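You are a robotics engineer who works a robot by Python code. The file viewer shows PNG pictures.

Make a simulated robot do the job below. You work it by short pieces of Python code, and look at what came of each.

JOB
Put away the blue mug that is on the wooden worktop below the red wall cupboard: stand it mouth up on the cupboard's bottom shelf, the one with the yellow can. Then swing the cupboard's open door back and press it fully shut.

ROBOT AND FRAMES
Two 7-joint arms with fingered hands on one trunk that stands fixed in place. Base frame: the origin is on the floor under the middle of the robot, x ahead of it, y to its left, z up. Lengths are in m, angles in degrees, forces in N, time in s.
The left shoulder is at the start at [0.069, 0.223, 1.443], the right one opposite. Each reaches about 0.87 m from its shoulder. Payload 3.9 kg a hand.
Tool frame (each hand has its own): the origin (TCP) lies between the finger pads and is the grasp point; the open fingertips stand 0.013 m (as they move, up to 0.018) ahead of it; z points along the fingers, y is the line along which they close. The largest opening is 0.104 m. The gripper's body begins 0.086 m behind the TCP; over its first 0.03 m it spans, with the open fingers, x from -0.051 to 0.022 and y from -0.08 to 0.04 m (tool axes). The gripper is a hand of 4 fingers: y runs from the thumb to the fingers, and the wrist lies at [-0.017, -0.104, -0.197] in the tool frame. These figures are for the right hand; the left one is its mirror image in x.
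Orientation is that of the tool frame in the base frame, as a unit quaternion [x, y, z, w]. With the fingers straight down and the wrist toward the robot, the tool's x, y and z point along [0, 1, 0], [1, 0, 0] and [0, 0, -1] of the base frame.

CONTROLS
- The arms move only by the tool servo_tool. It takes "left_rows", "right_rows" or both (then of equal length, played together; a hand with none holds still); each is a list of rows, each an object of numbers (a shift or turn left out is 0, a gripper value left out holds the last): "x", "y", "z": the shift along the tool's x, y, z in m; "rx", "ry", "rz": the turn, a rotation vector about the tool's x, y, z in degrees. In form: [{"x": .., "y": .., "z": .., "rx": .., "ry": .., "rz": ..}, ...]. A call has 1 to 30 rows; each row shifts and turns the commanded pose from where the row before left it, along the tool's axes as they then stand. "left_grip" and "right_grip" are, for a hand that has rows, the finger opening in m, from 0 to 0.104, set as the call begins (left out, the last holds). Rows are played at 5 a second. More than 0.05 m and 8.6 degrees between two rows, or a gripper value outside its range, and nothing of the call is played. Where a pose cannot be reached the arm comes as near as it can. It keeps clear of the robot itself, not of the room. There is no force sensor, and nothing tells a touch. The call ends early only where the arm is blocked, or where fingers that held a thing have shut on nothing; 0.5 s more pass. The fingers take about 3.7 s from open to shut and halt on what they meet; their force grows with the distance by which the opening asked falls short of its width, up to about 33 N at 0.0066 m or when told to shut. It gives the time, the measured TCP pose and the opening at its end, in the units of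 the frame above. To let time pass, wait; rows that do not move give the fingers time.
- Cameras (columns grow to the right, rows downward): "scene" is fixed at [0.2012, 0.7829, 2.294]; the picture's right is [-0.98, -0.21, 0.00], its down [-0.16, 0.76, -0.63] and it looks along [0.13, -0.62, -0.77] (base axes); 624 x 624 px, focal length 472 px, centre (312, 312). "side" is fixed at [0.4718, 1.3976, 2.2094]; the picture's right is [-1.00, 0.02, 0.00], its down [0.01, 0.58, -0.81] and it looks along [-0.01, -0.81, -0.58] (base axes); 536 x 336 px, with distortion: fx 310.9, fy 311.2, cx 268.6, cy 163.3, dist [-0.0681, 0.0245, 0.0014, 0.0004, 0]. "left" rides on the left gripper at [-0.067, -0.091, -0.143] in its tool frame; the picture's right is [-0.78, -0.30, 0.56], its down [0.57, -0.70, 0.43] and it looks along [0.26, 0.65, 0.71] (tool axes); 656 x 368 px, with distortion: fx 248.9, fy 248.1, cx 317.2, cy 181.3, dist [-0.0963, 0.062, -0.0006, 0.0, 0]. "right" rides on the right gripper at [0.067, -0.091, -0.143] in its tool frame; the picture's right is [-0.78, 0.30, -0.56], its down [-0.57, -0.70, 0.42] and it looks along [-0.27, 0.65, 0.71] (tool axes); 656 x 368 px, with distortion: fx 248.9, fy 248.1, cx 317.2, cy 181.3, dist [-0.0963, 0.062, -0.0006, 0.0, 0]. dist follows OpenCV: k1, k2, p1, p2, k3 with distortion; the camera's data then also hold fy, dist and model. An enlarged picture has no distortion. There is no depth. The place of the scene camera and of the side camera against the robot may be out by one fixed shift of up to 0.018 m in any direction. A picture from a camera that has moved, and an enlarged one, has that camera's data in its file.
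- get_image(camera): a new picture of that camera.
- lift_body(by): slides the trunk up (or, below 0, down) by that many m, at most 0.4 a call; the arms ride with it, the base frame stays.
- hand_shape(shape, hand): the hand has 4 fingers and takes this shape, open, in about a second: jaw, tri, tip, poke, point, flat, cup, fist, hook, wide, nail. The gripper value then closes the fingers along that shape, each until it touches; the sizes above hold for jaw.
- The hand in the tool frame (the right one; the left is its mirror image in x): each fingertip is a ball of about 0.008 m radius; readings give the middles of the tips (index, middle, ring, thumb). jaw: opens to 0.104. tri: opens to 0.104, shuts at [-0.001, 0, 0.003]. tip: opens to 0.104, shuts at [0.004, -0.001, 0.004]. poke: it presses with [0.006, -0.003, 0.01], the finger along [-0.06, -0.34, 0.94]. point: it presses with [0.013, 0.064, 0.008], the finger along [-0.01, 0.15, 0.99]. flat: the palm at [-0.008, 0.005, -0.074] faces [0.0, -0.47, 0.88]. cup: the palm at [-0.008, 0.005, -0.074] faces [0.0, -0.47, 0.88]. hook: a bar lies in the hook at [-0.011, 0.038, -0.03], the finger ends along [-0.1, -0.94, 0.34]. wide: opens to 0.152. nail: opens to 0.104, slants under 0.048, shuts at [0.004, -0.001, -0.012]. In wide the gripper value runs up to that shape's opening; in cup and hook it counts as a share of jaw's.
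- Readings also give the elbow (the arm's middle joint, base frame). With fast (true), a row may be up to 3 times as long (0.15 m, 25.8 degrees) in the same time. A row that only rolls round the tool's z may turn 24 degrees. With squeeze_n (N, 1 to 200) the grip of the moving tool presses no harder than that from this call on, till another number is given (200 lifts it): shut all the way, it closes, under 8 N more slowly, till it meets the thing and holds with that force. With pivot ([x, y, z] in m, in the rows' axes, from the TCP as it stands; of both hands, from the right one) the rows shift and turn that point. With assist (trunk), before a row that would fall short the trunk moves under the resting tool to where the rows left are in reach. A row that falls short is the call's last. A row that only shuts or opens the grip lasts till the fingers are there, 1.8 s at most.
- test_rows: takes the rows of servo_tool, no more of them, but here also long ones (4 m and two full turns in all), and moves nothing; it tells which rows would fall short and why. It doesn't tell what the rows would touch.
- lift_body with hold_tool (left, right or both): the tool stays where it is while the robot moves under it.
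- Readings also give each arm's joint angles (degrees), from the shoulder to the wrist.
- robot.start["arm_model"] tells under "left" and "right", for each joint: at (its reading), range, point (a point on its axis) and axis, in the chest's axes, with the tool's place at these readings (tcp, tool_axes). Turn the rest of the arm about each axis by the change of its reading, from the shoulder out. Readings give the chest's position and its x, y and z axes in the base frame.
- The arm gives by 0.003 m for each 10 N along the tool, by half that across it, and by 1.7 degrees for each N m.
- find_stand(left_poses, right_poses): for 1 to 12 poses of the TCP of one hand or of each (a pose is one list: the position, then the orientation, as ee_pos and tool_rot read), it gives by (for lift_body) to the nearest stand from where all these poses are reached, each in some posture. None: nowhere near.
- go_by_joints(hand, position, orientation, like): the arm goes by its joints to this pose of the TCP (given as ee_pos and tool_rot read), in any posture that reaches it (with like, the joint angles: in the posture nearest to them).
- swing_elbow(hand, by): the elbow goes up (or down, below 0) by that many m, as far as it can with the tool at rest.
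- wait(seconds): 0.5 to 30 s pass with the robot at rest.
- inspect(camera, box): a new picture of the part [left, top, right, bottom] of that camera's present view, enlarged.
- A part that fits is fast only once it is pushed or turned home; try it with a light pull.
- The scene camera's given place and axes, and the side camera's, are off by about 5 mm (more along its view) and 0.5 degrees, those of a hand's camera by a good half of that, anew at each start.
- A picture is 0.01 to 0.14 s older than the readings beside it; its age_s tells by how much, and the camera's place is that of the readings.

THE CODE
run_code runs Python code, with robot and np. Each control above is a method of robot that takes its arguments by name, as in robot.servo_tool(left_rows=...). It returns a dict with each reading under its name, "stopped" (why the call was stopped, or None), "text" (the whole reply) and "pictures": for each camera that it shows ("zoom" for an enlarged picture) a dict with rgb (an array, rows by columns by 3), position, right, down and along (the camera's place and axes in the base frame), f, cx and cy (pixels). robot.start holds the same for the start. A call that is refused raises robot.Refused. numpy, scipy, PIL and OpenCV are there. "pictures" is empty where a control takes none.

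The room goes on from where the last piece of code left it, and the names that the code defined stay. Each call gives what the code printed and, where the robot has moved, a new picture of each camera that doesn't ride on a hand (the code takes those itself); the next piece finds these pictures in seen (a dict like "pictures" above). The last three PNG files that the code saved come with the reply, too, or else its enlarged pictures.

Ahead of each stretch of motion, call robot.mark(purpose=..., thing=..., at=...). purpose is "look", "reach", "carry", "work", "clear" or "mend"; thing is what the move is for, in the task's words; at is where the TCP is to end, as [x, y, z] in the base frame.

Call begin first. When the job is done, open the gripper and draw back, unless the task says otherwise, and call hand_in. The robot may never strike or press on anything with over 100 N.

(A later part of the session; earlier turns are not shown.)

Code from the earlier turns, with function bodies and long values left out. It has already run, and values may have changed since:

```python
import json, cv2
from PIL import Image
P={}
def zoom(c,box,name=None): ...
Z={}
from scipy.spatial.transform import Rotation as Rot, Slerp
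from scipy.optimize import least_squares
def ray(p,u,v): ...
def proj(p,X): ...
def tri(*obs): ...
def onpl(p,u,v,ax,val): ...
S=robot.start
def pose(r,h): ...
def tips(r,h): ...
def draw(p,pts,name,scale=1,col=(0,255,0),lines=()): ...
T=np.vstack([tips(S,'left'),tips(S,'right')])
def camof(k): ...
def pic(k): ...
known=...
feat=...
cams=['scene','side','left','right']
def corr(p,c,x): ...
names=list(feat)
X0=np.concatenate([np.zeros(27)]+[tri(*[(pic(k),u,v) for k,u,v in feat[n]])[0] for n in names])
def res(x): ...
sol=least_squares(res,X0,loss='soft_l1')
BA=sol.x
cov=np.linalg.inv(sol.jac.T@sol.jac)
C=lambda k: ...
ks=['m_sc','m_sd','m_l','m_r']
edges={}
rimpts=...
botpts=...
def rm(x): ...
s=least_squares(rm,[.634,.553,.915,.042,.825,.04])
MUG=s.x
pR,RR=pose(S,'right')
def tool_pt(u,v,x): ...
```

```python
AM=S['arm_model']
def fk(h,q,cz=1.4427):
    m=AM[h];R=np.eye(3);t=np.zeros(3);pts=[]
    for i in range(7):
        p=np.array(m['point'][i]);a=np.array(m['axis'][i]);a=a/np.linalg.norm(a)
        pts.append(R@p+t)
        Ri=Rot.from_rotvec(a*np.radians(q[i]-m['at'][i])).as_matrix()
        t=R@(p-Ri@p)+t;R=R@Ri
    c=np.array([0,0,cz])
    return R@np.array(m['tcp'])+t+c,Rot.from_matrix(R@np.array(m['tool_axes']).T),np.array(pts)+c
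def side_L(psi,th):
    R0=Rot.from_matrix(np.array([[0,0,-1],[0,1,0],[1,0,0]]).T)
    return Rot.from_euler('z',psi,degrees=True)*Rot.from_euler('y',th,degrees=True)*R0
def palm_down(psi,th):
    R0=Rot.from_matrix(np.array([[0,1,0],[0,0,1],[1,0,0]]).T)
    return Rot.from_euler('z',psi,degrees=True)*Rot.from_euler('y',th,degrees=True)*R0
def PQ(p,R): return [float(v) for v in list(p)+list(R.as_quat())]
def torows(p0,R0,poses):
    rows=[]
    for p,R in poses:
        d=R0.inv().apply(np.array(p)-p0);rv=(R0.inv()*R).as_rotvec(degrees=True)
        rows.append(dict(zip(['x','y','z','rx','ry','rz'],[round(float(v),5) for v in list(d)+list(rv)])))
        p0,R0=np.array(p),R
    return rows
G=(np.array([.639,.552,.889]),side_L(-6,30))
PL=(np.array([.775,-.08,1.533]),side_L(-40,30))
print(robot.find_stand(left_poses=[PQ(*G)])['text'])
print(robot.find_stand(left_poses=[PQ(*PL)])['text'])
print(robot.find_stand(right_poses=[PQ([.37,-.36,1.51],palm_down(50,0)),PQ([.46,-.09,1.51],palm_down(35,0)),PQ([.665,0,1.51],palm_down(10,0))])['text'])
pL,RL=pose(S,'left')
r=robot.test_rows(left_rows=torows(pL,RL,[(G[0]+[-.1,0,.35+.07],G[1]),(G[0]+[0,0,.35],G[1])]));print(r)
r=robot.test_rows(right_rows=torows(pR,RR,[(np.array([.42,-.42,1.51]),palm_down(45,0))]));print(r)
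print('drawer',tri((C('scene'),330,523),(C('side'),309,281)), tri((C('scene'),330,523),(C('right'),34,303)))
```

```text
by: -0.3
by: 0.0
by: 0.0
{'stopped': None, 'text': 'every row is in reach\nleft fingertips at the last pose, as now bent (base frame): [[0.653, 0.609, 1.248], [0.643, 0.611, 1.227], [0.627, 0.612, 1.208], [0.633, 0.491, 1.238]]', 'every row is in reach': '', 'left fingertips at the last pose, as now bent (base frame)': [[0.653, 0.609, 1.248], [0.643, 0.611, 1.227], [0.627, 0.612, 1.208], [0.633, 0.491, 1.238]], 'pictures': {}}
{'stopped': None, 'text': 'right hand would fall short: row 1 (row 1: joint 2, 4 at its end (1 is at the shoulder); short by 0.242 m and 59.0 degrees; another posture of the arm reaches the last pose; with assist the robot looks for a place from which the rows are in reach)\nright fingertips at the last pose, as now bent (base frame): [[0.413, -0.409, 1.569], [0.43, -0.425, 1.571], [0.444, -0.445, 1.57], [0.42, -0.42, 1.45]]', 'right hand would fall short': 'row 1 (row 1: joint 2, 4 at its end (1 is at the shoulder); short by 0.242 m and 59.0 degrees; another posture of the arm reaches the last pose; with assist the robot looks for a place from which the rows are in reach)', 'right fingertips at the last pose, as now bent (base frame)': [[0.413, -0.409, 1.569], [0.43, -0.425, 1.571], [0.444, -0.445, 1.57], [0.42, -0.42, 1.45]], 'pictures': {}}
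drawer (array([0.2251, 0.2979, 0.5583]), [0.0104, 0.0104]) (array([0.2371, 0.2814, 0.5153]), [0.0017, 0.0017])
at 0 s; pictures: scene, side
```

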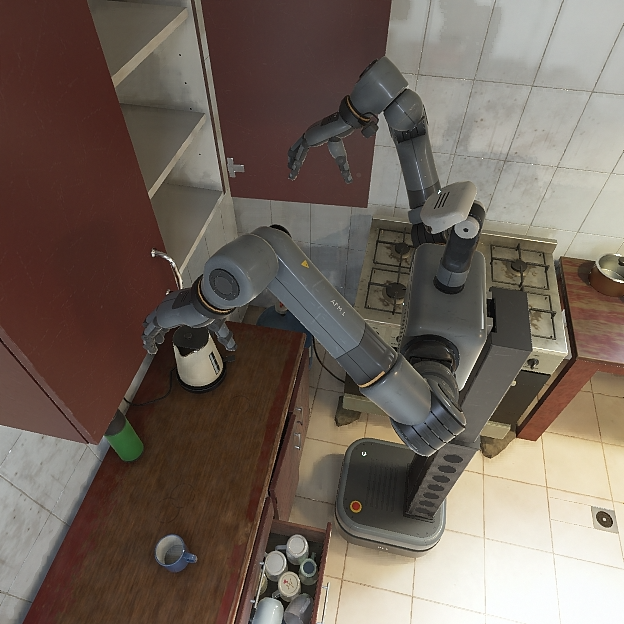

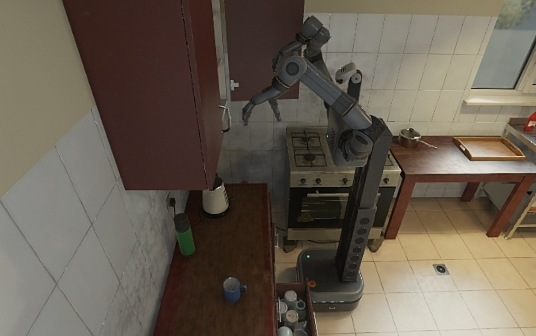

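```python
print('burner',tri((C('scene'),396,290),(C('side'),310,158)), 'stove back',tri((C('scene'),373,219),(C('side'),287,128)))
def ik(h,q0,p,R,cz):
    lo,hi=np.array(AM[h]['range']).T
    def f(q):
        pp,RR_,_=fk(h,q,cz);return np.r_[(pp-p)*1000,(RR_*R.inv()).as_rotvec()*300,(q-q0)*.05]
    s=least_squares(f,np.clip(q0,lo+2.01,hi-2.01),bounds=(lo+2,hi-2),max_nfev=30);return s.x,np.linalg.norm(s.fun[:6])
from scipy.interpolate import CubicSpline, PchipInterpolator
from scipy.spatial.transform import RotationSpline
def path(way,step=.035,ang=6.5,n=None,ease=True):
    ps=np.array([w[0] for w in way],float);Rs=Rot.concatenate([w[1] for w in way])
    d=[max(np.linalg.norm(ps[i+1]-ps[i])/step,np.degrees((Rs[i].inv()*Rs[i+1]).magnitude())/ang,1e-3) for i in range(len(way)-1)]
    t=np.r_[0,np.cumsum(d)];cs=PchipInterpolator(t,ps)
    rs=RotationSpline(t,Rs) if len(way)>2 else Slerp(t,Rs)
    if n is None: n=int(np.ceil(t[-1]))+(2 if ease else 0)
    w=np.ones(n)
    if ease and n>4: w[0]=w[-1]=.35;w[1]=w[-2]=.72
    tt=np.minimum(np.cumsum(w)/w.sum()*t[-1],t[-1])
    return [(cs(x),rs(x)) for x in tt]
HINGE=np.array([.672,-.300])
def boxd(X,lo,hi): return np.linalg.norm(np.maximum(np.maximum(np.array(lo)-X,X-np.array(hi)),0),axis=-1)
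def door_local(X,a):
    a=np.radians(a);u=np.array([-np.sin(a),np.cos(a)]);nn=np.array([np.cos(a),np.sin(a)])
    Y=X[...,:2]-HINGE;return np.stack([Y@u,Y@nn,X[...,2]],-1)
def body(h,q,cz):
    p,R,pts=fk(h,q,cz);sg=1 if h=='right' else -1
    L=lambda a,b:np.linspace(a,b,10)
    tp=lambda v:p+R.apply(np.array(v)*[sg,1,1])
    return {'upper':(L(pts[1],pts[3]),.058),'fore':(L(pts[3],pts[5]),.052),'wrist':(L(pts[5],tp([-.017,-.06,-.14])),.05),'cam':(tp([[.067,-.091,-.143]]),.028),
      'hand':(np.vstack([L(tp([x,-.05,-.13]),tp([x,.03,-.08])) for x in (.005,-.032)]),.022),
      'fing':(np.vstack([L(tp([x,.03,-.08]),tp([x,.06,0])) for x in (.012,-.036)]+[L(tp([0,-.03,-.07]),tp([0,-.06,0]))]),.013)}
def clear(h,q,cz,a=95,skip=()):
    out=[]
    for n,(X,r) in body(h,q,cz).items():
        if n in skip: continue
        D=door_local(X,a)
        for m,d in [('door',boxd(D,[0,0,1.45],[.40,.018,2.2])),('dhandle',boxd(D,[.343,-.048,1.485],[.367,0,1.635])),('cdoor',boxd(X,[.671,.10,1.45],[1,.5,2.2])),('chandle',boxd(X,[.622,.133,1.485],[.671,.157,1.635])),
                    ('shelf',boxd(X,[.69,-.3,1.45],[1,.5,1.467])),('shelf2',boxd(X,[.70,-.3,1.682],[1,.5,1.702])),('can',boxd(X,[.722,.06,1.46],[.8,.137,1.58])),('top',boxd(X,[.44,-.3,0],[1,1.5,.825])),('stove',boxd(X,[-.3,-1.2,0],[.36,-.55,.8]))]:
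            out.append((round(float(d.min()-r),3),n,m))
    return sorted(out)[:2]
def sim(h,q,poses,cz,a=95,ev=3,skip=()):
    q=np.array(q,float)
    for i,(p,R) in enumerate(poses):
        q,e=ik(h,q,p,R,cz)
        if i%ev==0 or i==len(poses)-1: print(i,p.round(3),q.round(0),round(e,1),'elb',fk(h,q,cz)[2][3].round(2),clear(h,q,cz,a if np.isscalar(a) else a[i],skip))
    return q
dz=-.35;cz=1.4427+dz;D=np.array([0,0,dz])
wayR=[(pR+D,RR),(np.array([.52,-.25,1.23]),palm_down(15,45)),(np.array([.40,-.44,1.16]),palm_down(45,0))]
pr=path(wayR);print(len(pr))
qR=sim('right',S['right_joint angles'],pr,cz)
print(robot.test_rows(right_rows=torows(pR+D,RR,pr))['text'])
PRE=(G[0]-G[1].apply([0,0,.11]),G[1])
wayL=[(pL+D,RL),PRE]
pl=path(wayL);qL=sim('left',S['left_joint angles'],pl+path([PRE,G]),cz)
print(robot.test_rows(left_rows=torows(pL+D,RL,pl+[G]))['text'])
```

```text
burner (array([ 0.1308, -0.5946,  0.8326]), [0.005, 0.005]) stove back (array([ 0.2865, -0.9598,  0.8922]), [0.0008, 0.0008])
18
0 [ 0.377 -0.082  1.351] [ 138.   71.  -62.  107.  113. -108.   72.] 0.0 elb [ 0.2  -0.38  1.34] [(0.022, 'fore', 'door'), (0.071, 'fore', 'dhandle')]
3 [ 0.459 -0.143  1.299] [124.  90. -65. 126.  96. -85.  63.] 0.0 elb [ 0.17 -0.45  1.27] [(0.024, 'fore', 'door'), (0.07, 'fore', 'dhandle')]
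6 [ 0.512 -0.211  1.251] [111. 113. -73. 140.  75. -51.  58.] 0.0 elb [ 0.08 -0.49  1.21] [(0.058, 'fore', 'door'), (0.06, 'wrist', 'door')]
9 [ 0.518 -0.28   1.216] [100. 133. -91. 141.  31.  -8.  78.] 0.2 elb [-0.01 -0.48  1.18] [(0.14, 'hand', 'door'), (0.146, 'wrist', 'door')]
12 [ 0.492 -0.348  1.187] [ 122.  145. -126.  134.   35.   21.   56.] 0.1 elb [-0.04 -0.48  1.1 ] [(0.191, 'hand', 'door'), (0.195, 'fing', 'door')]
15 [ 0.432 -0.416  1.165] [ 113.  145. -132.  121.   40.   60.   52.] 0.0 elb [-0.05 -0.47  1.11] [(0.226, 'fing', 'door'), (0.228, 'fore', 'stove')]
17 [ 0.4  -0.44  1.16] [ 113.  145. -136.  116.   41.   73.   54.] 0.0 elb [-0.05 -0.47  1.11] [(0.204, 'fore', 'stove'), (0.206, 'wrist', 'stove')]
every row is in reach
right fingertips at the last pose, as now bent (base frame): [[0.393, -0.429, 1.57], [0.41, -0.445, 1.571], [0.424, -0.465, 1.57], [0.4, -0.44, 1.451]]
0 [0.482 0.374 1.317] [ -2. 131.  42.  84. 121. -87.  22.] 0.0 elb [0.1  0.43 1.3 ] [(0.147, 'hand', 'cdoor'), (0.155, 'fing', 'cdoor')]
3 [0.493 0.407 1.253] [  2. 109.  41. 104. 100. -85.  43.] 0.0 elb [0.09 0.49 1.21] [(0.176, 'hand', 'cdoor'), (0.183, 'fing', 'cdoor')]
6 [0.504 0.442 1.182] [ -5.  88.  44. 118.  78. -82.  60.] 0.0 elb [0.08 0.51 1.1 ] [(0.229, 'hand', 'cdoor'), (0.234, 'fing', 'cdoor')]
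9 [0.516 0.478 1.111] [-13.  74.  41. 125.  58. -74.  76.] 0.0 elb [0.06 0.51 1.03] [(0.261, 'fing', 'top'), (0.296, 'hand', 'cdoor')]
12 [0.528 0.514 1.04 ] [-16.  61.  31. 127.  36. -66.  92.] 0.0 elb [0.04 0.48 0.97] [(0.186, 'fing', 'top'), (0.23, 'hand', 'top')]
15 [0.54  0.549 0.969] [-13.  47.  21. 121.  13. -60. 108.] 0.0 elb [0.04 0.44 0.91] [(0.104, 'fing', 'top'), (0.141, 'hand', 'top')]
18 [0.552 0.561 0.939] [-10.  42.  17. 116.   5. -58. 114.] 0.0 elb [0.05 0.42 0.88] [(0.07, 'fing', 'top'), (0.105, 'hand', 'top')]
21 [0.615 0.555 0.903] [  1.  40.   9. 102.  -2. -53. 116.] 0.0 elb [0.1  0.41 0.87] [(0.034, 'fing', 'top'), (0.069, 'hand', 'top')]
23 [0.639 0.552 0.889] [  5.  39.   6.  97.  -4. -51. 118.] 0.0 elb [0.12 0.41 0.87] [(0.02, 'fing', 'top'), (0.054, 'hand', 'top')]
every row is in reach
left fingertips at the last pose, as now bent (base frame): [[0.653, 0.609, 1.248], [0.643, 0.611, 1.227], [0.627, 0.613, 1.208], [0.633, 0.491, 1.238]]
at 0 s; pictures: scene, side
```

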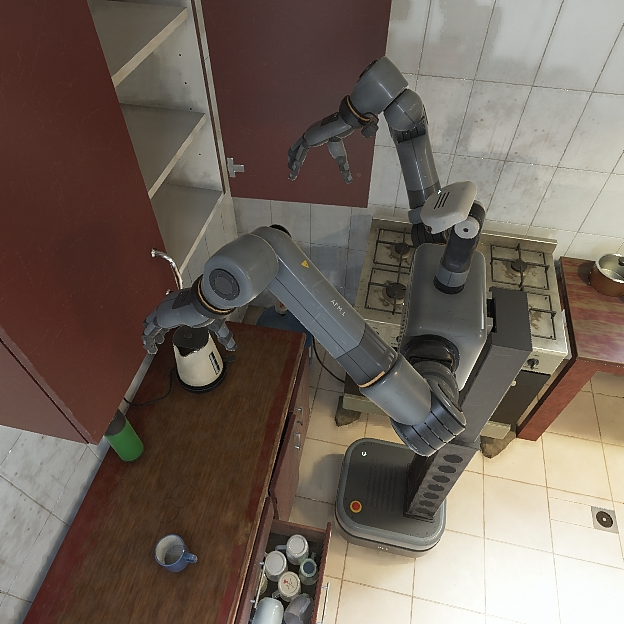

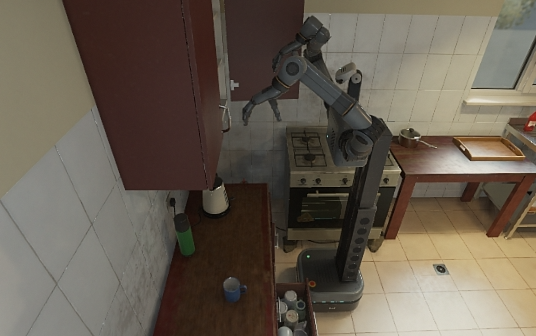

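```python
TIPR=np.array([-.011,.060,.004])
def push_pose(a,gap=0.,r=.275,z=1.508,psi=None,th=-20,hinge=None):
    hinge=HINGE if hinge is None else hinge
    ar=np.radians(a);u=np.array([-np.sin(ar),np.cos(ar),0]);nn=np.array([np.cos(ar),np.sin(ar),0])
    psi=.72*a if psi is None else psi
    R=palm_down(psi,th);tp=R.apply(np.array(S['right_fingertips'][:3]))
    p=np.r_[hinge,z]+u*r-tp[1]
    pen=((p+tp-np.r_[hinge,0])@nn).max()+.008
    return p-nn*(pen+gap),R
RDY=push_pose(95,.06)
arc=[push_pose(a) for a in np.linspace(95,0,12)]
for dz in (-.35,-.40):
  cz=1.4427+dz;D=np.array([0,0,dz])
  for mid in ([.55,-.17,1.56],):
    wayR=[(pR+D,RR),(np.array(mid)+D,palm_down(12,40)),(RDY[0]+D,RDY[1])]
    pr=path(wayR);print(dz,mid,len(pr))
    qR=sim('right',S['right_joint angles'],pr,cz,ev=2)
print(robot.test_rows(right_rows=torows(pR,RR,[(p-D,R) for p,R in pr[1::2]]+[RDY]+arc))['text'])
sim('right',qR,arc,1.4427,np.linspace(95,0,12),ev=2,skip=('fing',))
for q0 in ([0,30,0,120,0,0,0],[20,20,-20,120,0,30,0],[0,50,20,120,60,30,0]):
    q,e=ik('right',np.array(q0,float),*RDY,1.4427);print(q,e,fk('right',q)[2][3])
```

```text
-0.35 [0.55, -0.17, 1.56] 23
0 [ 0.377 -0.077  1.351] [ 138.   71.  -63.  107.  113. -108.   73.] 0.0 elb [ 0.2  -0.37  1.34] [(0.022, 'fore', 'door'), (0.072, 'fore', 'dhandle')]
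2 [ 0.435 -0.095  1.314] [130.  79. -65. 119. 100. -95.  70.] 0.0 elb [ 0.2  -0.41  1.3 ] [(0.029, 'fore', 'door'), (0.077, 'fore', 'dhandle')]
4 [ 0.493 -0.117  1.275] [121.  88. -69. 131.  81. -78.  70.] 0.0 elb [ 0.18 -0.45  1.27] [(0.059, 'fore', 'door'), (0.101, 'fore', 'dhandle')]
6 [ 0.533 -0.142  1.24 ] [109.  98. -74. 139.  57. -61.  76.] 0.0 elb [ 0.16 -0.47  1.23] [(0.102, 'fore', 'door'), (0.122, 'wrist', 'door')]
8 [ 0.55  -0.168  1.212] [ 69. 106. -49. 142.  29. -44.  88.] 0.7 elb [ 0.12 -0.49  1.2 ] [(0.15, 'fore', 'door'), (0.155, 'wrist', 'door')]
10 [ 0.549 -0.195  1.189] [ 68. 118. -65. 137. -24. -25. 135.] 0.1 elb [ 0.07 -0.49  1.21] [(0.18, 'hand', 'door'), (0.189, 'fing', 'door')]
12 [ 0.544 -0.225  1.166] [ 143.  126. -145.  128.  -76.  -17.  170.] 9.1 elb [ 0.05 -0.5   1.14] [(0.206, 'hand', 'door'), (0.215, 'fing', 'door')]
14 [ 0.533 -0.257  1.146] [ 134.  126. -145.  132.  -78.  -32.  170.] 72.7 elb [ 0.05 -0.5   1.14] [(0.226, 'hand', 'door'), (0.23, 'fing', 'door')]
16 [ 0.512 -0.29   1.128] [ 119.  115. -145.  132.  -83.  -61.  170.] 137.3 elb [ 0.08 -0.5   1.18] [(0.189, 'fore', 'top'), (0.191, 'wrist', 'top')]
18 [ 0.48  -0.325  1.114] [ -1.  25.  23. 106. -27.  56.  97.] 0.2 elb [ 0.09 -0.35  0.83] [(0.122, 'fore', 'stove'), (0.141, 'upper', 'stove')]
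20 [ 0.433 -0.362  1.104] [ -1.  23.  26. 100. -18.  70.  99.] 0.0 elb [ 0.09 -0.35  0.83] [(0.092, 'fore', 'stove'), (0.105, 'wrist', 'stove')]
22 [ 0.401 -0.383  1.1  ] [ -1.  22.  28.  99. -13.  77. 101.] 0.0 elb [ 0.09 -0.34  0.83] [(0.076, 'fore', 'stove'), (0.087, 'wrist', 'stove')]
-0.4 [0.55, -0.17, 1.56] 23
0 [ 0.377 -0.077  1.301] [ 138.   71.  -63.  107.  113. -108.   73.] 0.0 elb [ 0.2  -0.37  1.29] [(0.054, 'fore', 'door'), (0.102, 'fore', 'dhandle')]
2 [ 0.435 -0.095  1.264] [130.  79. -65. 119. 100. -95.  70.] 0.0 elb [ 0.2  -0.41  1.25] [(0.067, 'fore', 'door'), (0.113, 'fore', 'dhandle')]
4 [ 0.493 -0.117  1.225] [121.  88. -69. 131.  81. -78.  70.] 0.0 elb [ 0.18 -0.45  1.22] [(0.103, 'fore', 'door'), (0.137, 'wrist', 'door')]
6 [ 0.533 -0.142  1.19 ] [109.  98. -74. 139.  57. -61.  76.] 0.0 elb [ 0.16 -0.47  1.18] [(0.149, 'fore', 'door'), (0.16, 'wrist', 'door')]
8 [ 0.55  -0.168  1.162] [ 69. 106. -49. 142.  29. -44.  88.] 0.7 elb [ 0.12 -0.49  1.15] [(0.199, 'fore', 'door'), (0.202, 'wrist', 'door')]
10 [ 0.549 -0.195  1.139] [ 68. 118. -65. 137. -24. -25. 135.] 0.1 elb [ 0.07 -0.49  1.16] [(0.229, 'hand', 'door'), (0.237, 'fing', 'door')]
12 [ 0.544 -0.225  1.116] [ 143.  126. -145.  128.  -76.  -17.  170.] 9.1 elb [ 0.05 -0.5   1.09] [(0.224, 'fing', 'top'), (0.232, 'fore', 'top')]
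14 [ 0.533 -0.257  1.096] [ 134.  126. -145.  132.  -78.  -32.  170.] 72.7 elb [ 0.05 -0.5   1.09] [(0.202, 'fore', 'top'), (0.204, 'wrist', 'top')]
16 [ 0.512 -0.29   1.078] [ 119.  115. -145.  132.  -83.  -61.  170.] 137.3 elb [ 0.08 -0.5   1.13] [(0.147, 'fore', 'top'), (0.149, 'wrist', 'top')]
18 [ 0.48  -0.325  1.064] [ -1.  25.  23. 106. -27.  56.  97.] 0.2 elb [ 0.09 -0.35  0.78] [(0.091, 'fore', 'stove'), (0.106, 'wrist', 'stove')]
20 [ 0.433 -0.362  1.054] [ -1.  23.  26. 100. -18.  70.  99.] 0.0 elb [ 0.09 -0.35  0.78] [(0.052, 'fore', 'stove'), (0.058, 'wrist', 'stove')]
22 [ 0.401 -0.383  1.05 ] [ -1.  22.  28.  99. -13.  77. 101.] 0.0 elb [ 0.09 -0.34  0.78] [(0.033, 'fore', 'stove'), (0.038, 'wrist', 'stove')]
right hand would fall short: row 7, 8, 9, 10, 11, 12, 13, 14, 15, 16, 17, 18 (row 7: joint 7 at its end (1 is at the shoulder); short by 0.027 m and 9.0 degrees; another posture of the arm reaches the last pose; with assist the robot looks for a place from which the rows are in reach)
right fingertips at the last pose, as now bent (base frame): [[0.663, -0.002, 1.507], [0.663, -0.025, 1.508], [0.66, -0.049, 1.506], [0.702, -0.014, 1.394]]
0 [ 0.396 -0.323  1.45 ] [ -5.  15.  23. 108. -18.  72.  98.] 0.0 elb [ 0.07 -0.31  1.17] [(0.026, 'hand', 'dhandle'), (0.051, 'hand', 'door')]
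2 [ 0.4   -0.238  1.45 ] [-11.   2.  14. 121. -31.  62.  86.] 0.0 elb [ 0.04 -0.24  1.15] [(0.029, 'hand', 'dhandle'), (0.053, 'hand', 'door')]
4 [ 0.43  -0.158  1.45 ] [-14. -11.  -0. 125. -44.  53.  70.] 0.0 elb [ 0.03 -0.17  1.16] [(0.033, 'hand', 'dhandle'), (0.054, 'hand', 'door')]
6 [ 0.483 -0.09   1.45 ] [-12. -21. -11. 119. -49.  46.  49.] 0.0 elb [ 0.05 -0.11  1.17] [(0.037, 'hand', 'dhandle'), (0.055, 'hand', 'door')]
8 [ 0.554 -0.042  1.45 ] [ -2. -21. -18. 108. -30.  36.  14.] 0.0 elb [ 0.09 -0.11  1.18] [(0.041, 'hand', 'dhandle'), (0.055, 'hand', 'door')]
10 [ 0.637 -0.017  1.45 ] [ 15. -21. -15.  93.  -4.  36. -20.] 0.0 elb [ 0.16 -0.11  1.19] [(0.045, 'hand', 'dhandle'), (0.055, 'hand', 'door')]
11 [ 0.681 -0.014  1.45 ] [ 25. -21. -11.  83.   4.  39. -32.] 0.0 elb [ 0.2  -0.1   1.21] [(0.047, 'hand', 'dhandle'), (0.055, 'hand', 'door')]
[-16.7933  49.7681  10.8607 104.3407  19.8895  77.6436  73.0507] 0.07585166829376004 [ 0.0224 -0.4467  1.2629]
[-16.7389  49.6549  10.9053 104.3143  19.7709  77.6168  73.1495] 0.06595340450506704 [ 0.0225 -0.4464  1.2624]
[-23.3236  68.1127   3.6458 106.7828  37.1324  85.4841  58.8276] 0.06089010662847102 [ 0.0174 -0.4908  1.3412]
at 0 s; pictures: scene, side
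```

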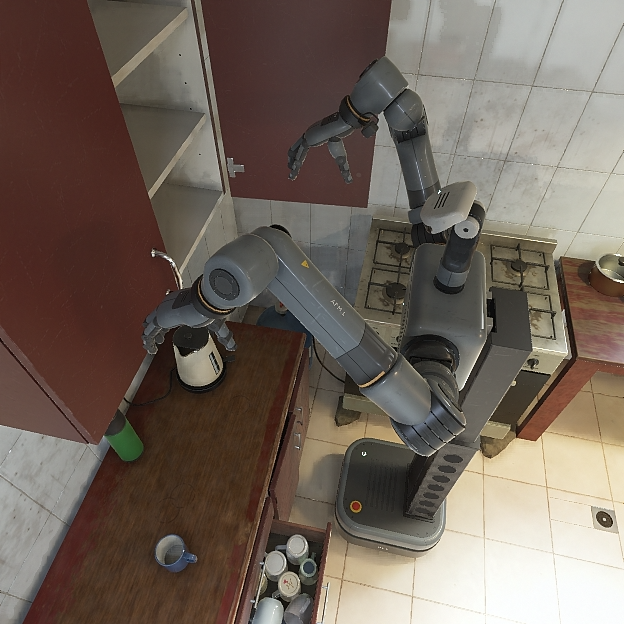

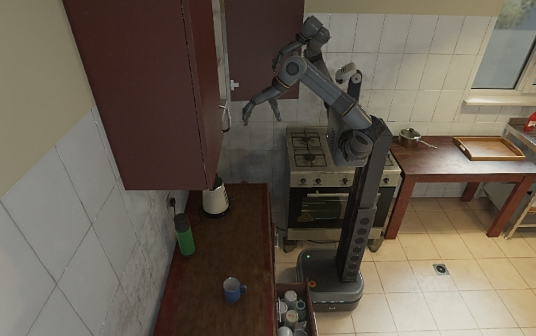

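```python
q0=np.array(S['right_joint angles'])
dz=-.38;cz=1.4427+dz;D=np.array([0,0,dz])
RDY=push_pose(95,.06,psi=62)
qe,e=ik('right',np.array([-20,62,7,105,29,82,66.]),*RDY,1.4427);print(qe,fk('right',qe)[2][3],RDY[0])
jp=[]
for t in np.linspace(0,1,13)[1:]:
    q=q0+(qe-q0)*t;p,R,pts=fk('right',q,cz);jp.append((p,R))
    print(round(t,2),p,'z',R.apply([0,0,1]).round(2),'y',R.apply([0,1,0]).round(2),'w',pts[5].round(2),'e',pts[3].round(2),clear('right',q,cz))
sim('right',q0,path([(pR+D,RR)]+jp),cz)
arc=[push_pose(a,psi=a*62/95) for a in np.linspace(95,0,12)]
print(robot.test_rows(right_rows=torows(pR,RR,[(p-D,R) for p,R in jp]+arc))['text'])
sim('right',qe,arc,1.4427,np.linspace(95,0,12),ev=2,skip=('fing',))
```

```text
[-23.3238  57.678    9.2406 108.39    29.6811  77.4683  60.0896] [ 0.0029 -0.4677  1.2996] [ 0.4032 -0.3845  1.45  ]
0.08 [ 0.4295 -0.0336  1.3127] z [ 0.02  0.23 -0.97] y [0.99 0.11 0.05] w [ 0.32 -0.11  1.5 ] e [ 0.24 -0.37  1.28] [(0.043, 'fore', 'door'), (0.084, 'fore', 'dhandle')]
0.17 [ 0.4891 -0.0059  1.3032] z [ 0.04  0.45 -0.89] y [0.97 0.18 0.14] w [ 0.38 -0.13  1.46] e [ 0.27 -0.38  1.24] [(0.06, 'fore', 'door'), (0.1, 'fore', 'dhandle')]
0.25 [0.5429 0.0042 1.2982] z [ 0.07  0.65 -0.76] y [0.95 0.2  0.25] w [ 0.44 -0.16  1.41] e [ 0.29 -0.4   1.2 ] [(0.077, 'fore', 'door'), (0.101, 'wrist', 'door')]
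0.33 [ 0.5901 -0.0065  1.2943] z [ 0.12  0.81 -0.58] y [0.91 0.15 0.39] w [ 0.48 -0.19  1.36] e [ 0.3  -0.41  1.15] [(0.092, 'fore', 'door'), (0.094, 'wrist', 'door')]
0.42 [ 0.6283 -0.0384  1.2872] z [ 0.18  0.91 -0.38] y [0.86 0.04 0.51] w [ 0.51 -0.23  1.3 ] e [ 0.29 -0.42  1.1 ] [(0.103, 'hand', 'shelf'), (0.108, 'fing', 'shelf')]
0.5 [ 0.6531 -0.0887  1.2732] z [ 0.27  0.95 -0.18] y [ 0.77 -0.1   0.62] w [ 0.53 -0.27  1.23] e [ 0.28 -0.44  1.05] [(0.117, 'fing', 'shelf'), (0.123, 'hand', 'shelf')]
0.58 [ 0.66   -0.1513  1.2507] z [0.35 0.94 0.  ] y [ 0.66 -0.24  0.71] w [ 0.53 -0.31  1.16] e [ 0.25 -0.45  1.  ] [(0.135, 'fing', 'shelf'), (0.157, 'hand', 'shelf')]
0.67 [ 0.6458 -0.2178  1.2202] z [0.42 0.9  0.15] y [ 0.5  -0.37  0.78] w [ 0.52 -0.36  1.1 ] e [ 0.21 -0.46  0.96] [(0.129, 'upper', 'stove'), (0.135, 'fore', 'stove')]
0.75 [ 0.6098 -0.2797  1.1841] z [0.46 0.85 0.27] y [ 0.32 -0.44  0.84] w [ 0.5  -0.41  1.04] e [ 0.17 -0.47  0.94] [(0.101, 'upper', 'stove'), (0.107, 'fore', 'stove')]
0.83 [ 0.5544 -0.33    1.1453] z [0.48 0.81 0.34] y [ 0.14 -0.45  0.88] w [ 0.46 -0.45  0.98] e [ 0.12 -0.47  0.92] [(0.084, 'upper', 'stove'), (0.09, 'fore', 'stove')]
0.92 [ 0.4839 -0.3649  1.1066] z [0.47 0.8  0.36] y [-0.03 -0.4   0.92] w [ 0.41 -0.49  0.94] e [ 0.06 -0.47  0.91] [(0.079, 'upper', 'stove'), (0.085, 'fore', 'stove')]
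1.0 [ 0.4032 -0.3845  1.07  ] z [0.44 0.83 0.34] y [-0.16 -0.3   0.94] w [ 0.35 -0.52  0.9 ] e [ 0.   -0.47  0.92] [(0.056, 'fore', 'stove'), (0.058, 'wrist', 'stove')]
0 [ 0.374 -0.067  1.326] [ 138.   69.  -62.  104.  115. -108.   73.] 0.0 elb [ 0.21 -0.37  1.31] [(0.04, 'fore', 'door'), (0.087, 'fore', 'dhandle')]
3 [ 0.448 -0.024  1.309] [128.  70. -62. 105. 110. -87.  71.] 0.0 elb [ 0.23 -0.38  1.28] [(0.043, 'fore', 'door'), (0.083, 'fore', 'dhandle')]
6 [0.52  0.002 1.3  ] [116.  72. -62. 105. 105. -63.  69.] 0.0 elb [ 0.25 -0.4   1.25] [(0.061, 'fore', 'door'), (0.102, 'fore', 'dhandle')]
9 [ 0.585 -0.004  1.295] [104.  75. -62. 106. 100. -38.  68.] 0.0 elb [ 0.26 -0.42  1.21] [(0.085, 'fore', 'door'), (0.092, 'wrist', 'door')]
12 [ 0.635 -0.048  1.285] [ 91.  78. -63. 107.  86. -11.  74.] 0.1 elb [ 0.25 -0.44  1.17] [(0.106, 'hand', 'shelf'), (0.109, 'fing', 'shelf')]
15 [ 0.659 -0.13   1.259] [ 50.  65. -27. 106.  56.  -2.  80.] 0.0 elb [ 0.26 -0.45  1.03] [(0.128, 'fing', 'shelf'), (0.145, 'hand', 'shelf')]
18 [ 0.645 -0.221  1.219] [ 30.  58. -13. 106.  50.  14.  71.] 0.0 elb [ 0.22 -0.45  0.95] [(0.122, 'upper', 'stove'), (0.128, 'fore', 'stove')]
21 [ 0.596 -0.296  1.173] [ 14.  57.  -6. 107.  44.  34.  66.] 0.0 elb [ 0.16 -0.46  0.92] [(0.089, 'upper', 'stove'), (0.095, 'fore', 'stove')]
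24 [ 0.523 -0.349  1.127] [ -2.  57.   1. 107.  37.  52.  64.] 0.0 elb [ 0.09 -0.47  0.9 ] [(0.076, 'upper', 'stove'), (0.082, 'fore', 'stove')]
27 [ 0.436 -0.379  1.084] [-17.  55.   8. 108.  29.  70.  63.] 0.0 elb [ 0.03 -0.46  0.9 ] [(0.071, 'fore', 'stove'), (0.073, 'wrist', 'stove')]
29 [ 0.403 -0.385  1.07 ] [-22.  54.  10. 108.  27.  76.  63.] 0.0 elb [ 0.   -0.46  0.91] [(0.056, 'fore', 'stove'), (0.058, 'wrist', 'stove')]
right hand would fall short: row 22 (row 22: the arm would meet the robot's body; short by 0.02 m and 3.0 degrees; another posture of the arm reaches the last pose; with assist the robot looks for a place from which the rows are in reach)
right fingertips at the last pose, as now bent (base frame): [[0.663, -0.002, 1.507], [0.663, -0.025, 1.508], [0.66, -0.049, 1.506], [0.702, -0.015, 1.394]]
0 [ 0.398 -0.325  1.45 ] [-25.  55.   6. 118.  27.  71.  54.] 0.0 elb [-0.01 -0.46  1.29] [(0.022, 'hand', 'dhandle'), (0.048, 'hand', 'door')]
2 [ 0.401 -0.24   1.45 ] [-26.  45.  -1. 133.  23.  56.  35.] 0.0 elb [-0.02 -0.42  1.25] [(0.026, 'hand', 'dhandle'), (0.051, 'hand', 'door')]
4 [ 0.431 -0.16   1.45 ] [-18.  31. -16. 137.  17.  40.  15.] 0.0 elb [ 0.   -0.36  1.2 ] [(0.03, 'hand', 'dhandle'), (0.053, 'hand', 'door')]
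6 [ 0.483 -0.091  1.45 ] [ -8.  13. -26. 131.  11.  30.  -3.] 0.0 elb [ 0.05 -0.28  1.16] [(0.034, 'hand', 'dhandle'), (0.054, 'hand', 'door')]
8 [ 0.554 -0.042  1.45 ] [  2.  -4. -27. 116.   8.  29. -18.] 0.0 elb [ 0.11 -0.19  1.16] [(0.039, 'hand', 'dhandle'), (0.055, 'hand', 'door')]
10 [ 0.637 -0.017  1.45 ] [ 16. -15. -20.  96.   9.  34. -30.] 0.0 elb [ 0.17 -0.13  1.18] [(0.044, 'hand', 'dhandle'), (0.055, 'hand', 'door')]
11 [ 0.681 -0.014  1.45 ] [ 25. -18. -14.  85.  11.  39. -36.] 0.0 elb [ 0.2  -0.12  1.2 ] [(0.047, 'hand', 'dhandle'), (0.055, 'hand', 'door')]
at 0 s; pictures: scene, side
```

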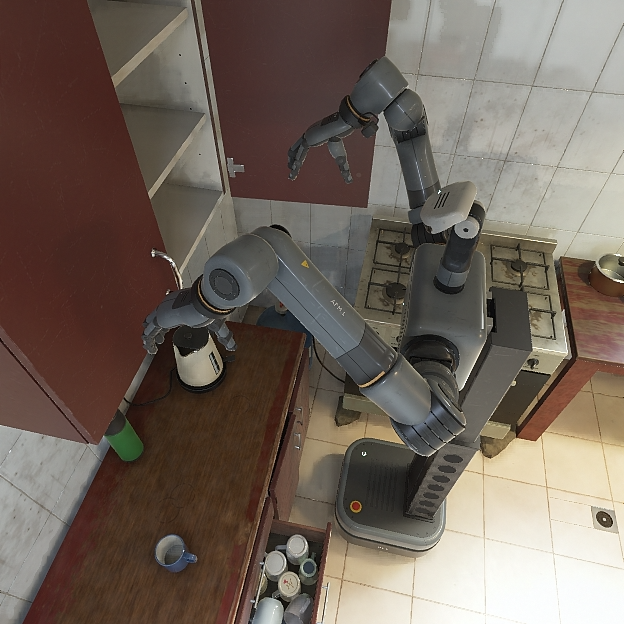

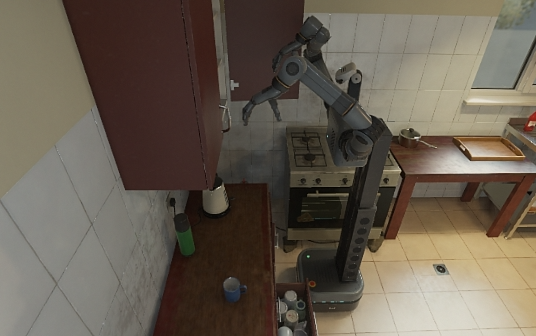

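```python
def push_pose(a,gap=0.,r=.275,z=1.505,th=-20,hinge=None,psi0=60,roll1=-25):
    hinge=HINGE if hinge is None else hinge
    ar=np.radians(a);u=np.array([-np.sin(ar),np.cos(ar),0]);nn=np.array([np.cos(ar),np.sin(ar),0])
    R=Rot.from_euler('z',psi0*a/95,degrees=True)*Rot.from_euler('x',roll1*(1-a/95),degrees=True)*palm_down(0,th)
    tp=R.apply(np.array(S['right_fingertips'][:3]))
    p=np.r_[hinge,z]+u*r-tp[1]
    pen=((p+tp-np.r_[hinge,0])@nn).max()+.008
    return p-nn*(pen+gap),R
dz=-.37;cz=1.4427+dz;D=np.array([0,0,dz])
W=(np.array([.47,-.41,1.53]),palm_down(45,-5))
for like in ([0,60,0,110,40,50,60.],[0,75,0,110,50,50,40.]):
  qe,e=ik('right',np.array(like),*W,1.4427);print(qe,fk('right',qe)[2][3])
  for t in (.25,.5,.75):
    q=q0+(qe-q0)*t;p,R,pts=fk('right',q,cz)
    print(round(t,2),p,'z',R.apply([0,0,1]).round(2),'y',R.apply([0,1,0]).round(2),'w',pts[5].round(2),'e',pts[3].round(2))
qe,e=ik('right',np.array([0,70,0,110,45,50,50.]),*W,1.4427)
angs=np.linspace(95,0,14);arc=[push_pose(a) for a in angs]
cand={}
for bend in (10,20):
    jp=[fk('right',q0+(qe-q0)*t+np.array([0,0,0,bend,0,0,0])*np.sin(np.pi*t),cz)[:2] for t in np.linspace(0,1,13)[1:]]
    print('bend',bend,'len',np.linalg.norm(np.diff([pR+D]+[p for p,_ in jp],axis=0),axis=1).sum())
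    cand[bend]=jp
    q=sim('right',q0,path([(pR+D,RR)]+jp),cz)
    print(robot.test_rows(right_rows=torows(pR,RR,[(p-D,R) for p,R in jp]+arc))['text'])
    q=sim('right',q,path([W,arc[0]]),1.4427,ev=10)
    sim('right',q,arc,1.4427,angs,ev=3,skip=('fing',))
```

```text
[-22.0439  63.6082  23.9579 109.1892  26.6395  51.2384  61.7911] [ 0.0158 -0.486   1.3301]
0.25 [ 0.5328 -0.0226  1.3248] z [ 0.11  0.61 -0.78] y [0.95 0.15 0.26] w [ 0.42 -0.17  1.44] e [ 0.28 -0.4   1.21]
0.5 [ 0.6468 -0.1329  1.3154] z [ 0.38  0.88 -0.28] y [ 0.78 -0.14  0.61] w [ 0.5  -0.3   1.29] e [ 0.27 -0.45  1.07]
0.75 [ 0.6231 -0.3227  1.2509] z [0.64 0.76 0.09] y [ 0.34 -0.38  0.86] w [ 0.47 -0.44  1.14] e [ 0.17 -0.48  0.97]
[-28.6772  70.7668  24.6799 110.5208  37.5336  54.5898  54.1925] [ 0.0061 -0.4975  1.3682]
0.25 [ 0.535  -0.0328  1.3137] z [ 0.08  0.62 -0.78] y [0.96 0.16 0.23] w [ 0.42 -0.18  1.43] e [ 0.28 -0.41  1.2 ]
0.5 [ 0.6496 -0.1509  1.2917] z [ 0.37  0.88 -0.31] y [ 0.79 -0.13  0.59] w [ 0.5  -0.32  1.28] e [ 0.25 -0.46  1.07]
0.75 [ 0.6219 -0.3348  1.2296] z [0.66 0.75 0.04] y [ 0.36 -0.36  0.86] w [ 0.47 -0.45  1.12] e [ 0.14 -0.49  0.99]
bend 10 len 0.6989746391530324
0 [ 0.374 -0.067  1.334] [ 138.   69.  -62.  105.  115. -108.   73.] 0.0 elb [ 0.21 -0.37  1.32] [(0.034, 'fore', 'door'), (0.082, 'fore', 'dhandle')]
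3 [ 0.441 -0.024  1.306] [127.  72. -61. 109. 110. -85.  70.] 0.0 elb [ 0.23 -0.39  1.29] [(0.04, 'fore', 'door'), (0.081, 'fore', 'dhandle')]
6 [ 0.498 -0.     1.293] [114.  77. -61. 113. 104. -59.  68.] 0.0 elb [ 0.24 -0.42  1.25] [(0.061, 'fore', 'door'), (0.1, 'fore', 'dhandle')]
9 [ 0.545 -0.014  1.295] [102.  83. -61. 117.  98. -33.  67.] 0.0 elb [ 0.23 -0.44  1.21] [(0.083, 'fore', 'door'), (0.09, 'wrist', 'door')]
12 [ 0.584 -0.074  1.297] [ 79.  88. -52. 118.  71.  -7.  83.] 0.2 elb [ 0.21 -0.47  1.16] [(0.112, 'fing', 'shelf'), (0.117, 'fore', 'door')]
15 [ 0.602 -0.173  1.284] [ 36.  72. -12. 116.  46.  -2.  82.] 0.0 elb [ 0.21 -0.48  1.03] [(0.114, 'fing', 'shelf'), (0.116, 'hand', 'door')]
18 [ 0.59  -0.271  1.254] [ 17.  64.   2. 114.  38.  11.  73.] 0.0 elb [ 0.16 -0.48  0.96] [(0.121, 'upper', 'stove'), (0.124, 'fing', 'door')]
21 [ 0.545 -0.355  1.211] [ -1.  62.  13. 112.  31.  29.  68.] 0.0 elb [ 0.1  -0.48  0.94] [(0.099, 'upper', 'stove'), (0.105, 'fore', 'stove')]
24 [ 0.48  -0.405  1.166] [-17.  61.  23. 109.  22.  48.  66.] 0.0 elb [ 0.03 -0.48  0.94] [(0.1, 'upper', 'stove'), (0.106, 'fore', 'stove')]
25 [ 0.47 -0.41  1.16] [-19.  60.  24. 108.  21.  50.  66.] 0.0 elb [ 0.02 -0.48  0.94] [(0.101, 'upper', 'stove'), (0.107, 'fore', 'stove')]
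every row is in reach
right fingertips at the last pose, as now bent (base frame): [[0.663, -0.005, 1.494], [0.663, -0.025, 1.505], [0.66, -0.048, 1.513], [0.702, -0.064, 1.398]]
0 [ 0.464 -0.403  1.523] [-19.  58.  23. 110.  21.  51.  65.] 0.0 elb [ 0.02 -0.47  1.31] [(0.067, 'fing', 'door'), (0.072, 'cam', 'dhandle')]
5 [ 0.399 -0.325  1.447] [-22.  45.   9. 117.  18.  68.  60.] 0.0 elb [-0.01 -0.43  1.25] [(-0.002, 'fing', 'door'), (0.016, 'fing', 'dhandle')]
0 [ 0.399 -0.325  1.447] [-22.  45.   9. 117.  18.  68.  60.] 0.0 elb [-0.01 -0.43  1.25] [(0.023, 'hand', 'dhandle'), (0.047, 'hand', 'door')]
3 [ 0.411 -0.222  1.446] [-21.  34.  -2. 129.   7.  53.  39.] 0.0 elb [-0.01 -0.38  1.21] [(0.033, 'hand', 'dhandle'), (0.053, 'hand', 'door')]
6 [ 0.463 -0.131  1.446] [-10.  21. -16. 128.  -4.  39.  19.] 0.0 elb [ 0.04 -0.32  1.17] [(0.043, 'hand', 'dhandle'), (0.057, 'hand', 'door')]
9 [ 0.545 -0.067  1.446] [  3.   8. -20. 115. -11.  31.   2.] 0.0 elb [ 0.12 -0.25  1.16] [(0.054, 'hand', 'dhandle'), (0.058, 'hand', 'door')]
12 [ 0.646 -0.04   1.447] [ 18.  -2. -16.  96. -14.  29. -13.] 0.0 elb [ 0.19 -0.2   1.18] [(0.056, 'hand', 'door'), (0.066, 'hand', 'dhandle')]
13 [ 0.681 -0.04   1.448] [ 23.  -4. -13.  90. -14.  29. -17.] 0.0 elb [ 0.21 -0.18  1.19] [(0.055, 'hand', 'door'), (0.069, 'hand', 'dhandle')]
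bend 20 len 0.6827797449135852
0 [ 0.373 -0.066  1.332] [ 138.   69.  -62.  105.  115. -108.   73.] 0.0 elb [ 0.21 -0.37  1.32] [(0.034, 'fore', 'door'), (0.083, 'fore', 'dhandle')]
3 [ 0.426 -0.016  1.289] [127.  72. -61. 113. 109. -85.  70.] 0.0 elb [ 0.23 -0.39  1.29] [(0.048, 'fore', 'door'), (0.091, 'fore', 'dhandle')]
6 [0.459 0.021 1.265] [115.  77. -60. 120. 104. -60.  68.] 0.0 elb [ 0.24 -0.41  1.25] [(0.077, 'fore', 'door'), (0.116, 'fore', 'dhandle')]
9 [0.482 0.029 1.266] [104.  83. -60. 126.  97. -35.  67.] 0.0 elb [ 0.22 -0.44  1.22] [(0.105, 'fore', 'door'), (0.13, 'wrist', 'door')]
12 [ 0.506 -0.005  1.282] [ 88.  89. -57. 129.  77. -10.  78.] 0.1 elb [ 0.2  -0.47  1.18] [(0.131, 'fore', 'door'), (0.135, 'wrist', 'door')]
15 [ 0.535 -0.084  1.29 ] [ 42.  75. -17. 125.  48.  -4.  84.] 0.0 elb [ 0.21 -0.48  1.05] [(0.148, 'fing', 'shelf'), (0.158, 'wrist', 'door')]
18 [ 0.549 -0.184  1.276] [ 22.  65.  -2. 122.  40.   7.  76.] 0.0 elb [ 0.18 -0.48  0.98] [(0.129, 'hand', 'door'), (0.133, 'fing', 'door')]
21 [ 0.541 -0.28   1.242] [  7.  62.   8. 118.  34.  21.  70.] 0.0 elb [ 0.12 -0.48  0.95] [(0.104, 'upper', 'stove'), (0.11, 'fore', 'stove')]
24 [ 0.508 -0.364  1.196] [ -8.  61.  17. 113.  27.  38.  67.] 0.0 elb [ 0.07 -0.48  0.94] [(0.097, 'upper', 'stove'), (0.103, 'fore', 'stove')]
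27 [ 0.47 -0.41  1.16] [-19.  60.  24. 108.  21.  50.  66.] 0.0 elb [ 0.02 -0.48  0.94] [(0.101, 'upper', 'stove'), (0.107, 'fore', 'stove')]
every row is in reach
right fingertips at the last pose, as now bent (base frame): [[0.663, -0.005, 1.494], [0.663, -0.025, 1.505], [0.66, -0.048, 1.513], [0.702, -0.064, 1.398]]
0 [ 0.464 -0.403  1.523] [-19.  58.  23. 110.  21.  51.  66.] 0.0 elb [ 0.02 -0.47  1.3 ] [(0.067, 'fing', 'door'), (0.072, 'cam', 'dhandle')]
5 [ 0.399 -0.325  1.447] [-22.  45.   9. 117.  18.  68.  60.] 0.0 elb [-0.01 -0.43  1.25] [(-0.002, 'fing', 'door'), (0.016, 'fing', 'dhandle')]
0 [ 0.399 -0.325  1.447] [-22.  45.   9. 117.  18.  68.  60.] 0.0 elb [-0.01 -0.43  1.25] [(0.023, 'hand', 'dhandle'), (0.047, 'hand', 'door')]
3 [ 0.411 -0.222  1.446] [-21.  34.  -2. 129.   7.  53.  39.] 0.0 elb [-0.01 -0.38  1.21] [(0.033, 'hand', 'dhandle'), (0.053, 'hand', 'door')]
6 [ 0.463 -0.131  1.446] [-10.  21. -15. 128.  -4.  39.  19.] 0.0 elb [ 0.04 -0.32  1.17] [(0.043, 'hand', 'dhandle'), (0.057, 'hand', 'door')]
9 [ 0.545 -0.067  1.446] [  3.   8. -20. 115. -11.  31.   2.] 0.0 elb [ 0.12 -0.25  1.16] [(0.054, 'hand', 'dhandle'), (0.058, 'hand', 'door')]
12 [ 0.646 -0.04   1.447] [ 18.  -2. -16.  96. -14.  29. -12.] 0.0 elb [ 0.19 -0.2   1.18] [(0.056, 'hand', 'door'), (0.066, 'hand', 'dhandle')]
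13 [ 0.681 -0.04   1.448] [ 23.  -4. -13.  90. -14.  29. -17.] 0.0 elb [ 0.21 -0.18  1.19] [(0.055, 'hand', 'door'), (0.069, 'hand', 'dhandle')]
at 0 s; pictures: scene, side
```

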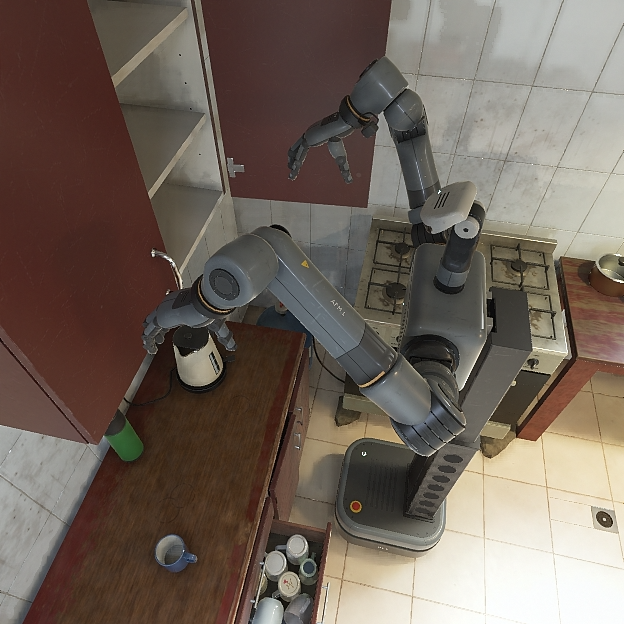

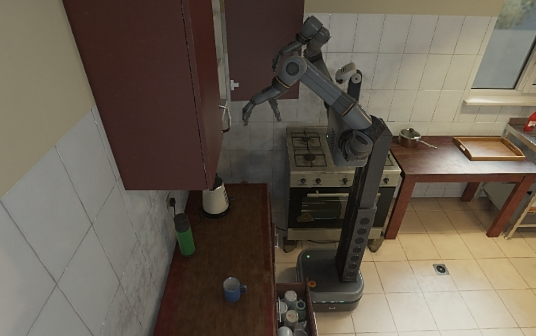

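```python
def show(r):
    print('stopped:',r['stopped'],'clock',r.get('clock'))
    for k in ['left_ee_pos','left_tool_rot','left_gripper_width','left_joint angles','left_elbow','right_ee_pos','right_tool_rot','right_gripper_width','right_joint angles','right_elbow','chest position']:
        print(' ',k,r.get(k))
robot.mark(purpose='reach',thing='blue mug',at=[float(v) for v in pL+D])
r=robot.lift_body(by=dz);show(r);print(r['text'][:300])
```

```text
stopped: None clock 5.1
  left_ee_pos [0.4809, 0.3698, 1.3059]
  left_tool_rot [0.707, 0.707, 0.001, 0.0]
  left_gripper_width 0.1035
  left_joint angles [-4.0, 133.9, 42.8, 80.6, 123.1, -88.5, 19.4]
  left_elbow [0.1026, 0.4179, 1.2835]
  right_ee_pos [0.3623, -0.0732, 1.3386]
  right_tool_rot [0.707, 0.707, 0.0, 0.0]
  right_gripper_width 0.1034
  right_joint angles [139.9, 68.9, -62.4, 104.1, 115.9, -111.1, 73.7]
  right_elbow [0.1984, -0.3666, 1.3252]
  chest position [-0.0005, 0.0011, 1.0716]
clock: 5.1
left_ee_pos: [0.4809, 0.3698, 1.3059]
left_tool_rot: [0.707, 0.707, 0.001, 0.0]
left_gripper_width: 0.1035
left_shape: jaw
left_fingertips: [[-0.0122, 0.0595, 0.0023], [0.0107, 0.0597, 0.004], [0.0354, 0.0593, 0.0005], [-0.0003, -0.0599, 0.001]]
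left_joint angles: [-4.0, 133.9, 42.8, 80.6
at 5 s; pictures: scene, side
```

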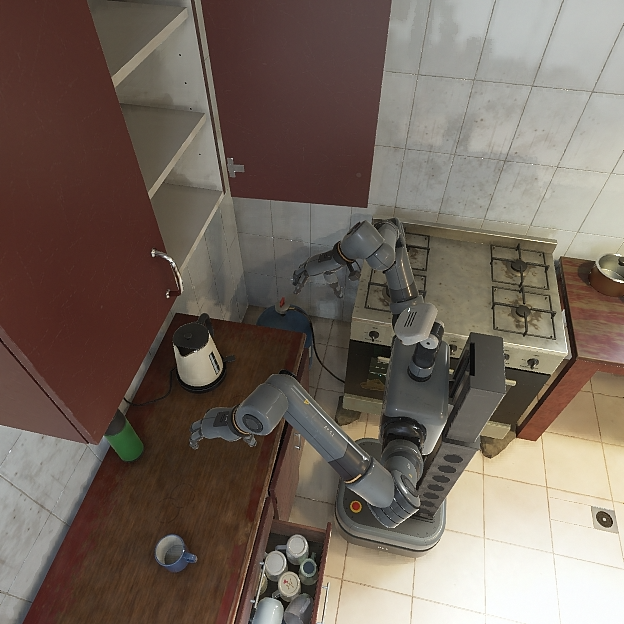

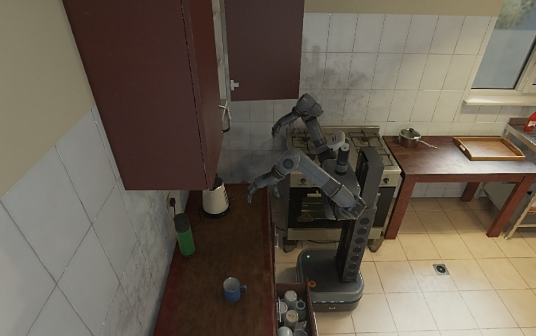

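```python
cur=r
def look(c,X,half=40,name=None,asp=1.):
    p=robot.get_image(camera=c)['pictures'][c]
    u,v=proj(corr(p,c,BA) if c in('scene','side') else p,np.array(X))[0];H,Wd=p['rgb'].shape[:2]
    box=[int(max(0,u-half*asp)),int(max(0,v-half)),int(min(Wd,u+half*asp)),int(min(H,v+half))]
    z=robot.inspect(camera=c,box=box)['pictures']['zoom']
    if name: Image.fromarray(z['rgb']).save(name)
    return z,p
def circ(c,r,z,n=48):
    t=np.linspace(0,2*np.pi,n);return np.c_[c[0]+r*np.cos(t),c[1]+r*np.sin(t),np.full(n,z)]
z,p=look('left',[.635,.552,.88],45,'a.png',1.6);Z['m2_l']=z
draw(z,[],'b.png',2,lines=[circ(MUG,MUG[3],MUG[2]),circ(MUG,MUG[5],MUG[4])])
pR1,RR1=pose(cur,'right')
ts=np.linspace(0,1,13)[1:]
jp=[(p+np.array([0,-.075,0])*np.sin(np.pi*min(1,t/.8))**1.0*(1-t*.3),R) for (p,R),t in zip(cand[10],ts)]
prR=path([(pR1,RR1)]+jp);print(len(prR),np.linalg.norm(np.diff([pR1]+[p for p,_ in prR],axis=0),axis=1).sum())
sim('right',cur['right_joint angles'],prR,cz)
print(robot.test_rows(right_rows=torows(pR1,RR1,prR))['text'])
```

```text
26 0.6274603517165499
0 [ 0.372 -0.071  1.334] [ 138.   70.  -62.  105.  115. -108.   73.] 0.0 elb [ 0.2  -0.37  1.32] [(0.034, 'fore', 'door'), (0.081, 'fore', 'dhandle')]
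3 [ 0.438 -0.059  1.307] [126.  77. -61. 110. 112. -86.  67.] 0.0 elb [ 0.21 -0.41  1.28] [(0.027, 'fore', 'door'), (0.067, 'fore', 'dhandle')]
6 [ 0.493 -0.058  1.294] [114.  85. -60. 114. 112. -62.  60.] 0.0 elb [ 0.21 -0.44  1.24] [(0.033, 'fore', 'door'), (0.057, 'wrist', 'door')]
9 [ 0.54  -0.076  1.294] [102.  91. -60. 115. 115. -37.  51.] 0.0 elb [ 0.19 -0.46  1.21] [(0.044, 'fore', 'door'), (0.046, 'wrist', 'door')]
12 [ 0.579 -0.123  1.297] [ 86.  96. -53. 114. 130. -15.  31.] 0.0 elb [ 0.17 -0.48  1.19] [(0.101, 'fore', 'door'), (0.101, 'wrist', 'door')]
15 [ 0.601 -0.196  1.288] [ 39.  87.  -7. 111. 143.  -8.   3.] 0.0 elb [ 0.17 -0.5   1.1 ] [(0.104, 'hand', 'door'), (0.11, 'fing', 'door')]
18 [ 0.59  -0.282  1.254] [ 17.  60.  19. 114. 135. -14. -18.] 0.0 elb [ 0.16 -0.47  0.96] [(0.115, 'upper', 'stove'), (0.121, 'fore', 'stove')]
21 [ 0.542 -0.357  1.209] [ 10.  39.  37. 115. 134. -33. -39.] 0.0 elb [ 0.14 -0.42  0.87] [(0.092, 'upper', 'stove'), (0.098, 'fore', 'stove')]
24 [ 0.479 -0.406  1.166] [  5.  32.  50. 113. 139. -53. -51.] 0.0 elb [ 0.12 -0.39  0.84] [(0.098, 'fore', 'stove'), (0.104, 'upper', 'stove')]
25 [ 0.47 -0.41  1.16] [  5.  31.  52. 113. 140. -56. -53.] 0.0 elb [ 0.11 -0.39  0.84] [(0.097, 'fore', 'stove'), (0.106, 'upper', 'stove')]
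every row is in reach
right fingertips at the last pose, as now bent (base frame): [[0.461, -0.403, 1.218], [0.478, -0.419, 1.219], [0.492, -0.438, 1.219], [0.475, -0.405, 1.099]]
at 5 s; pictures: scene, side, a.png, b.png
```

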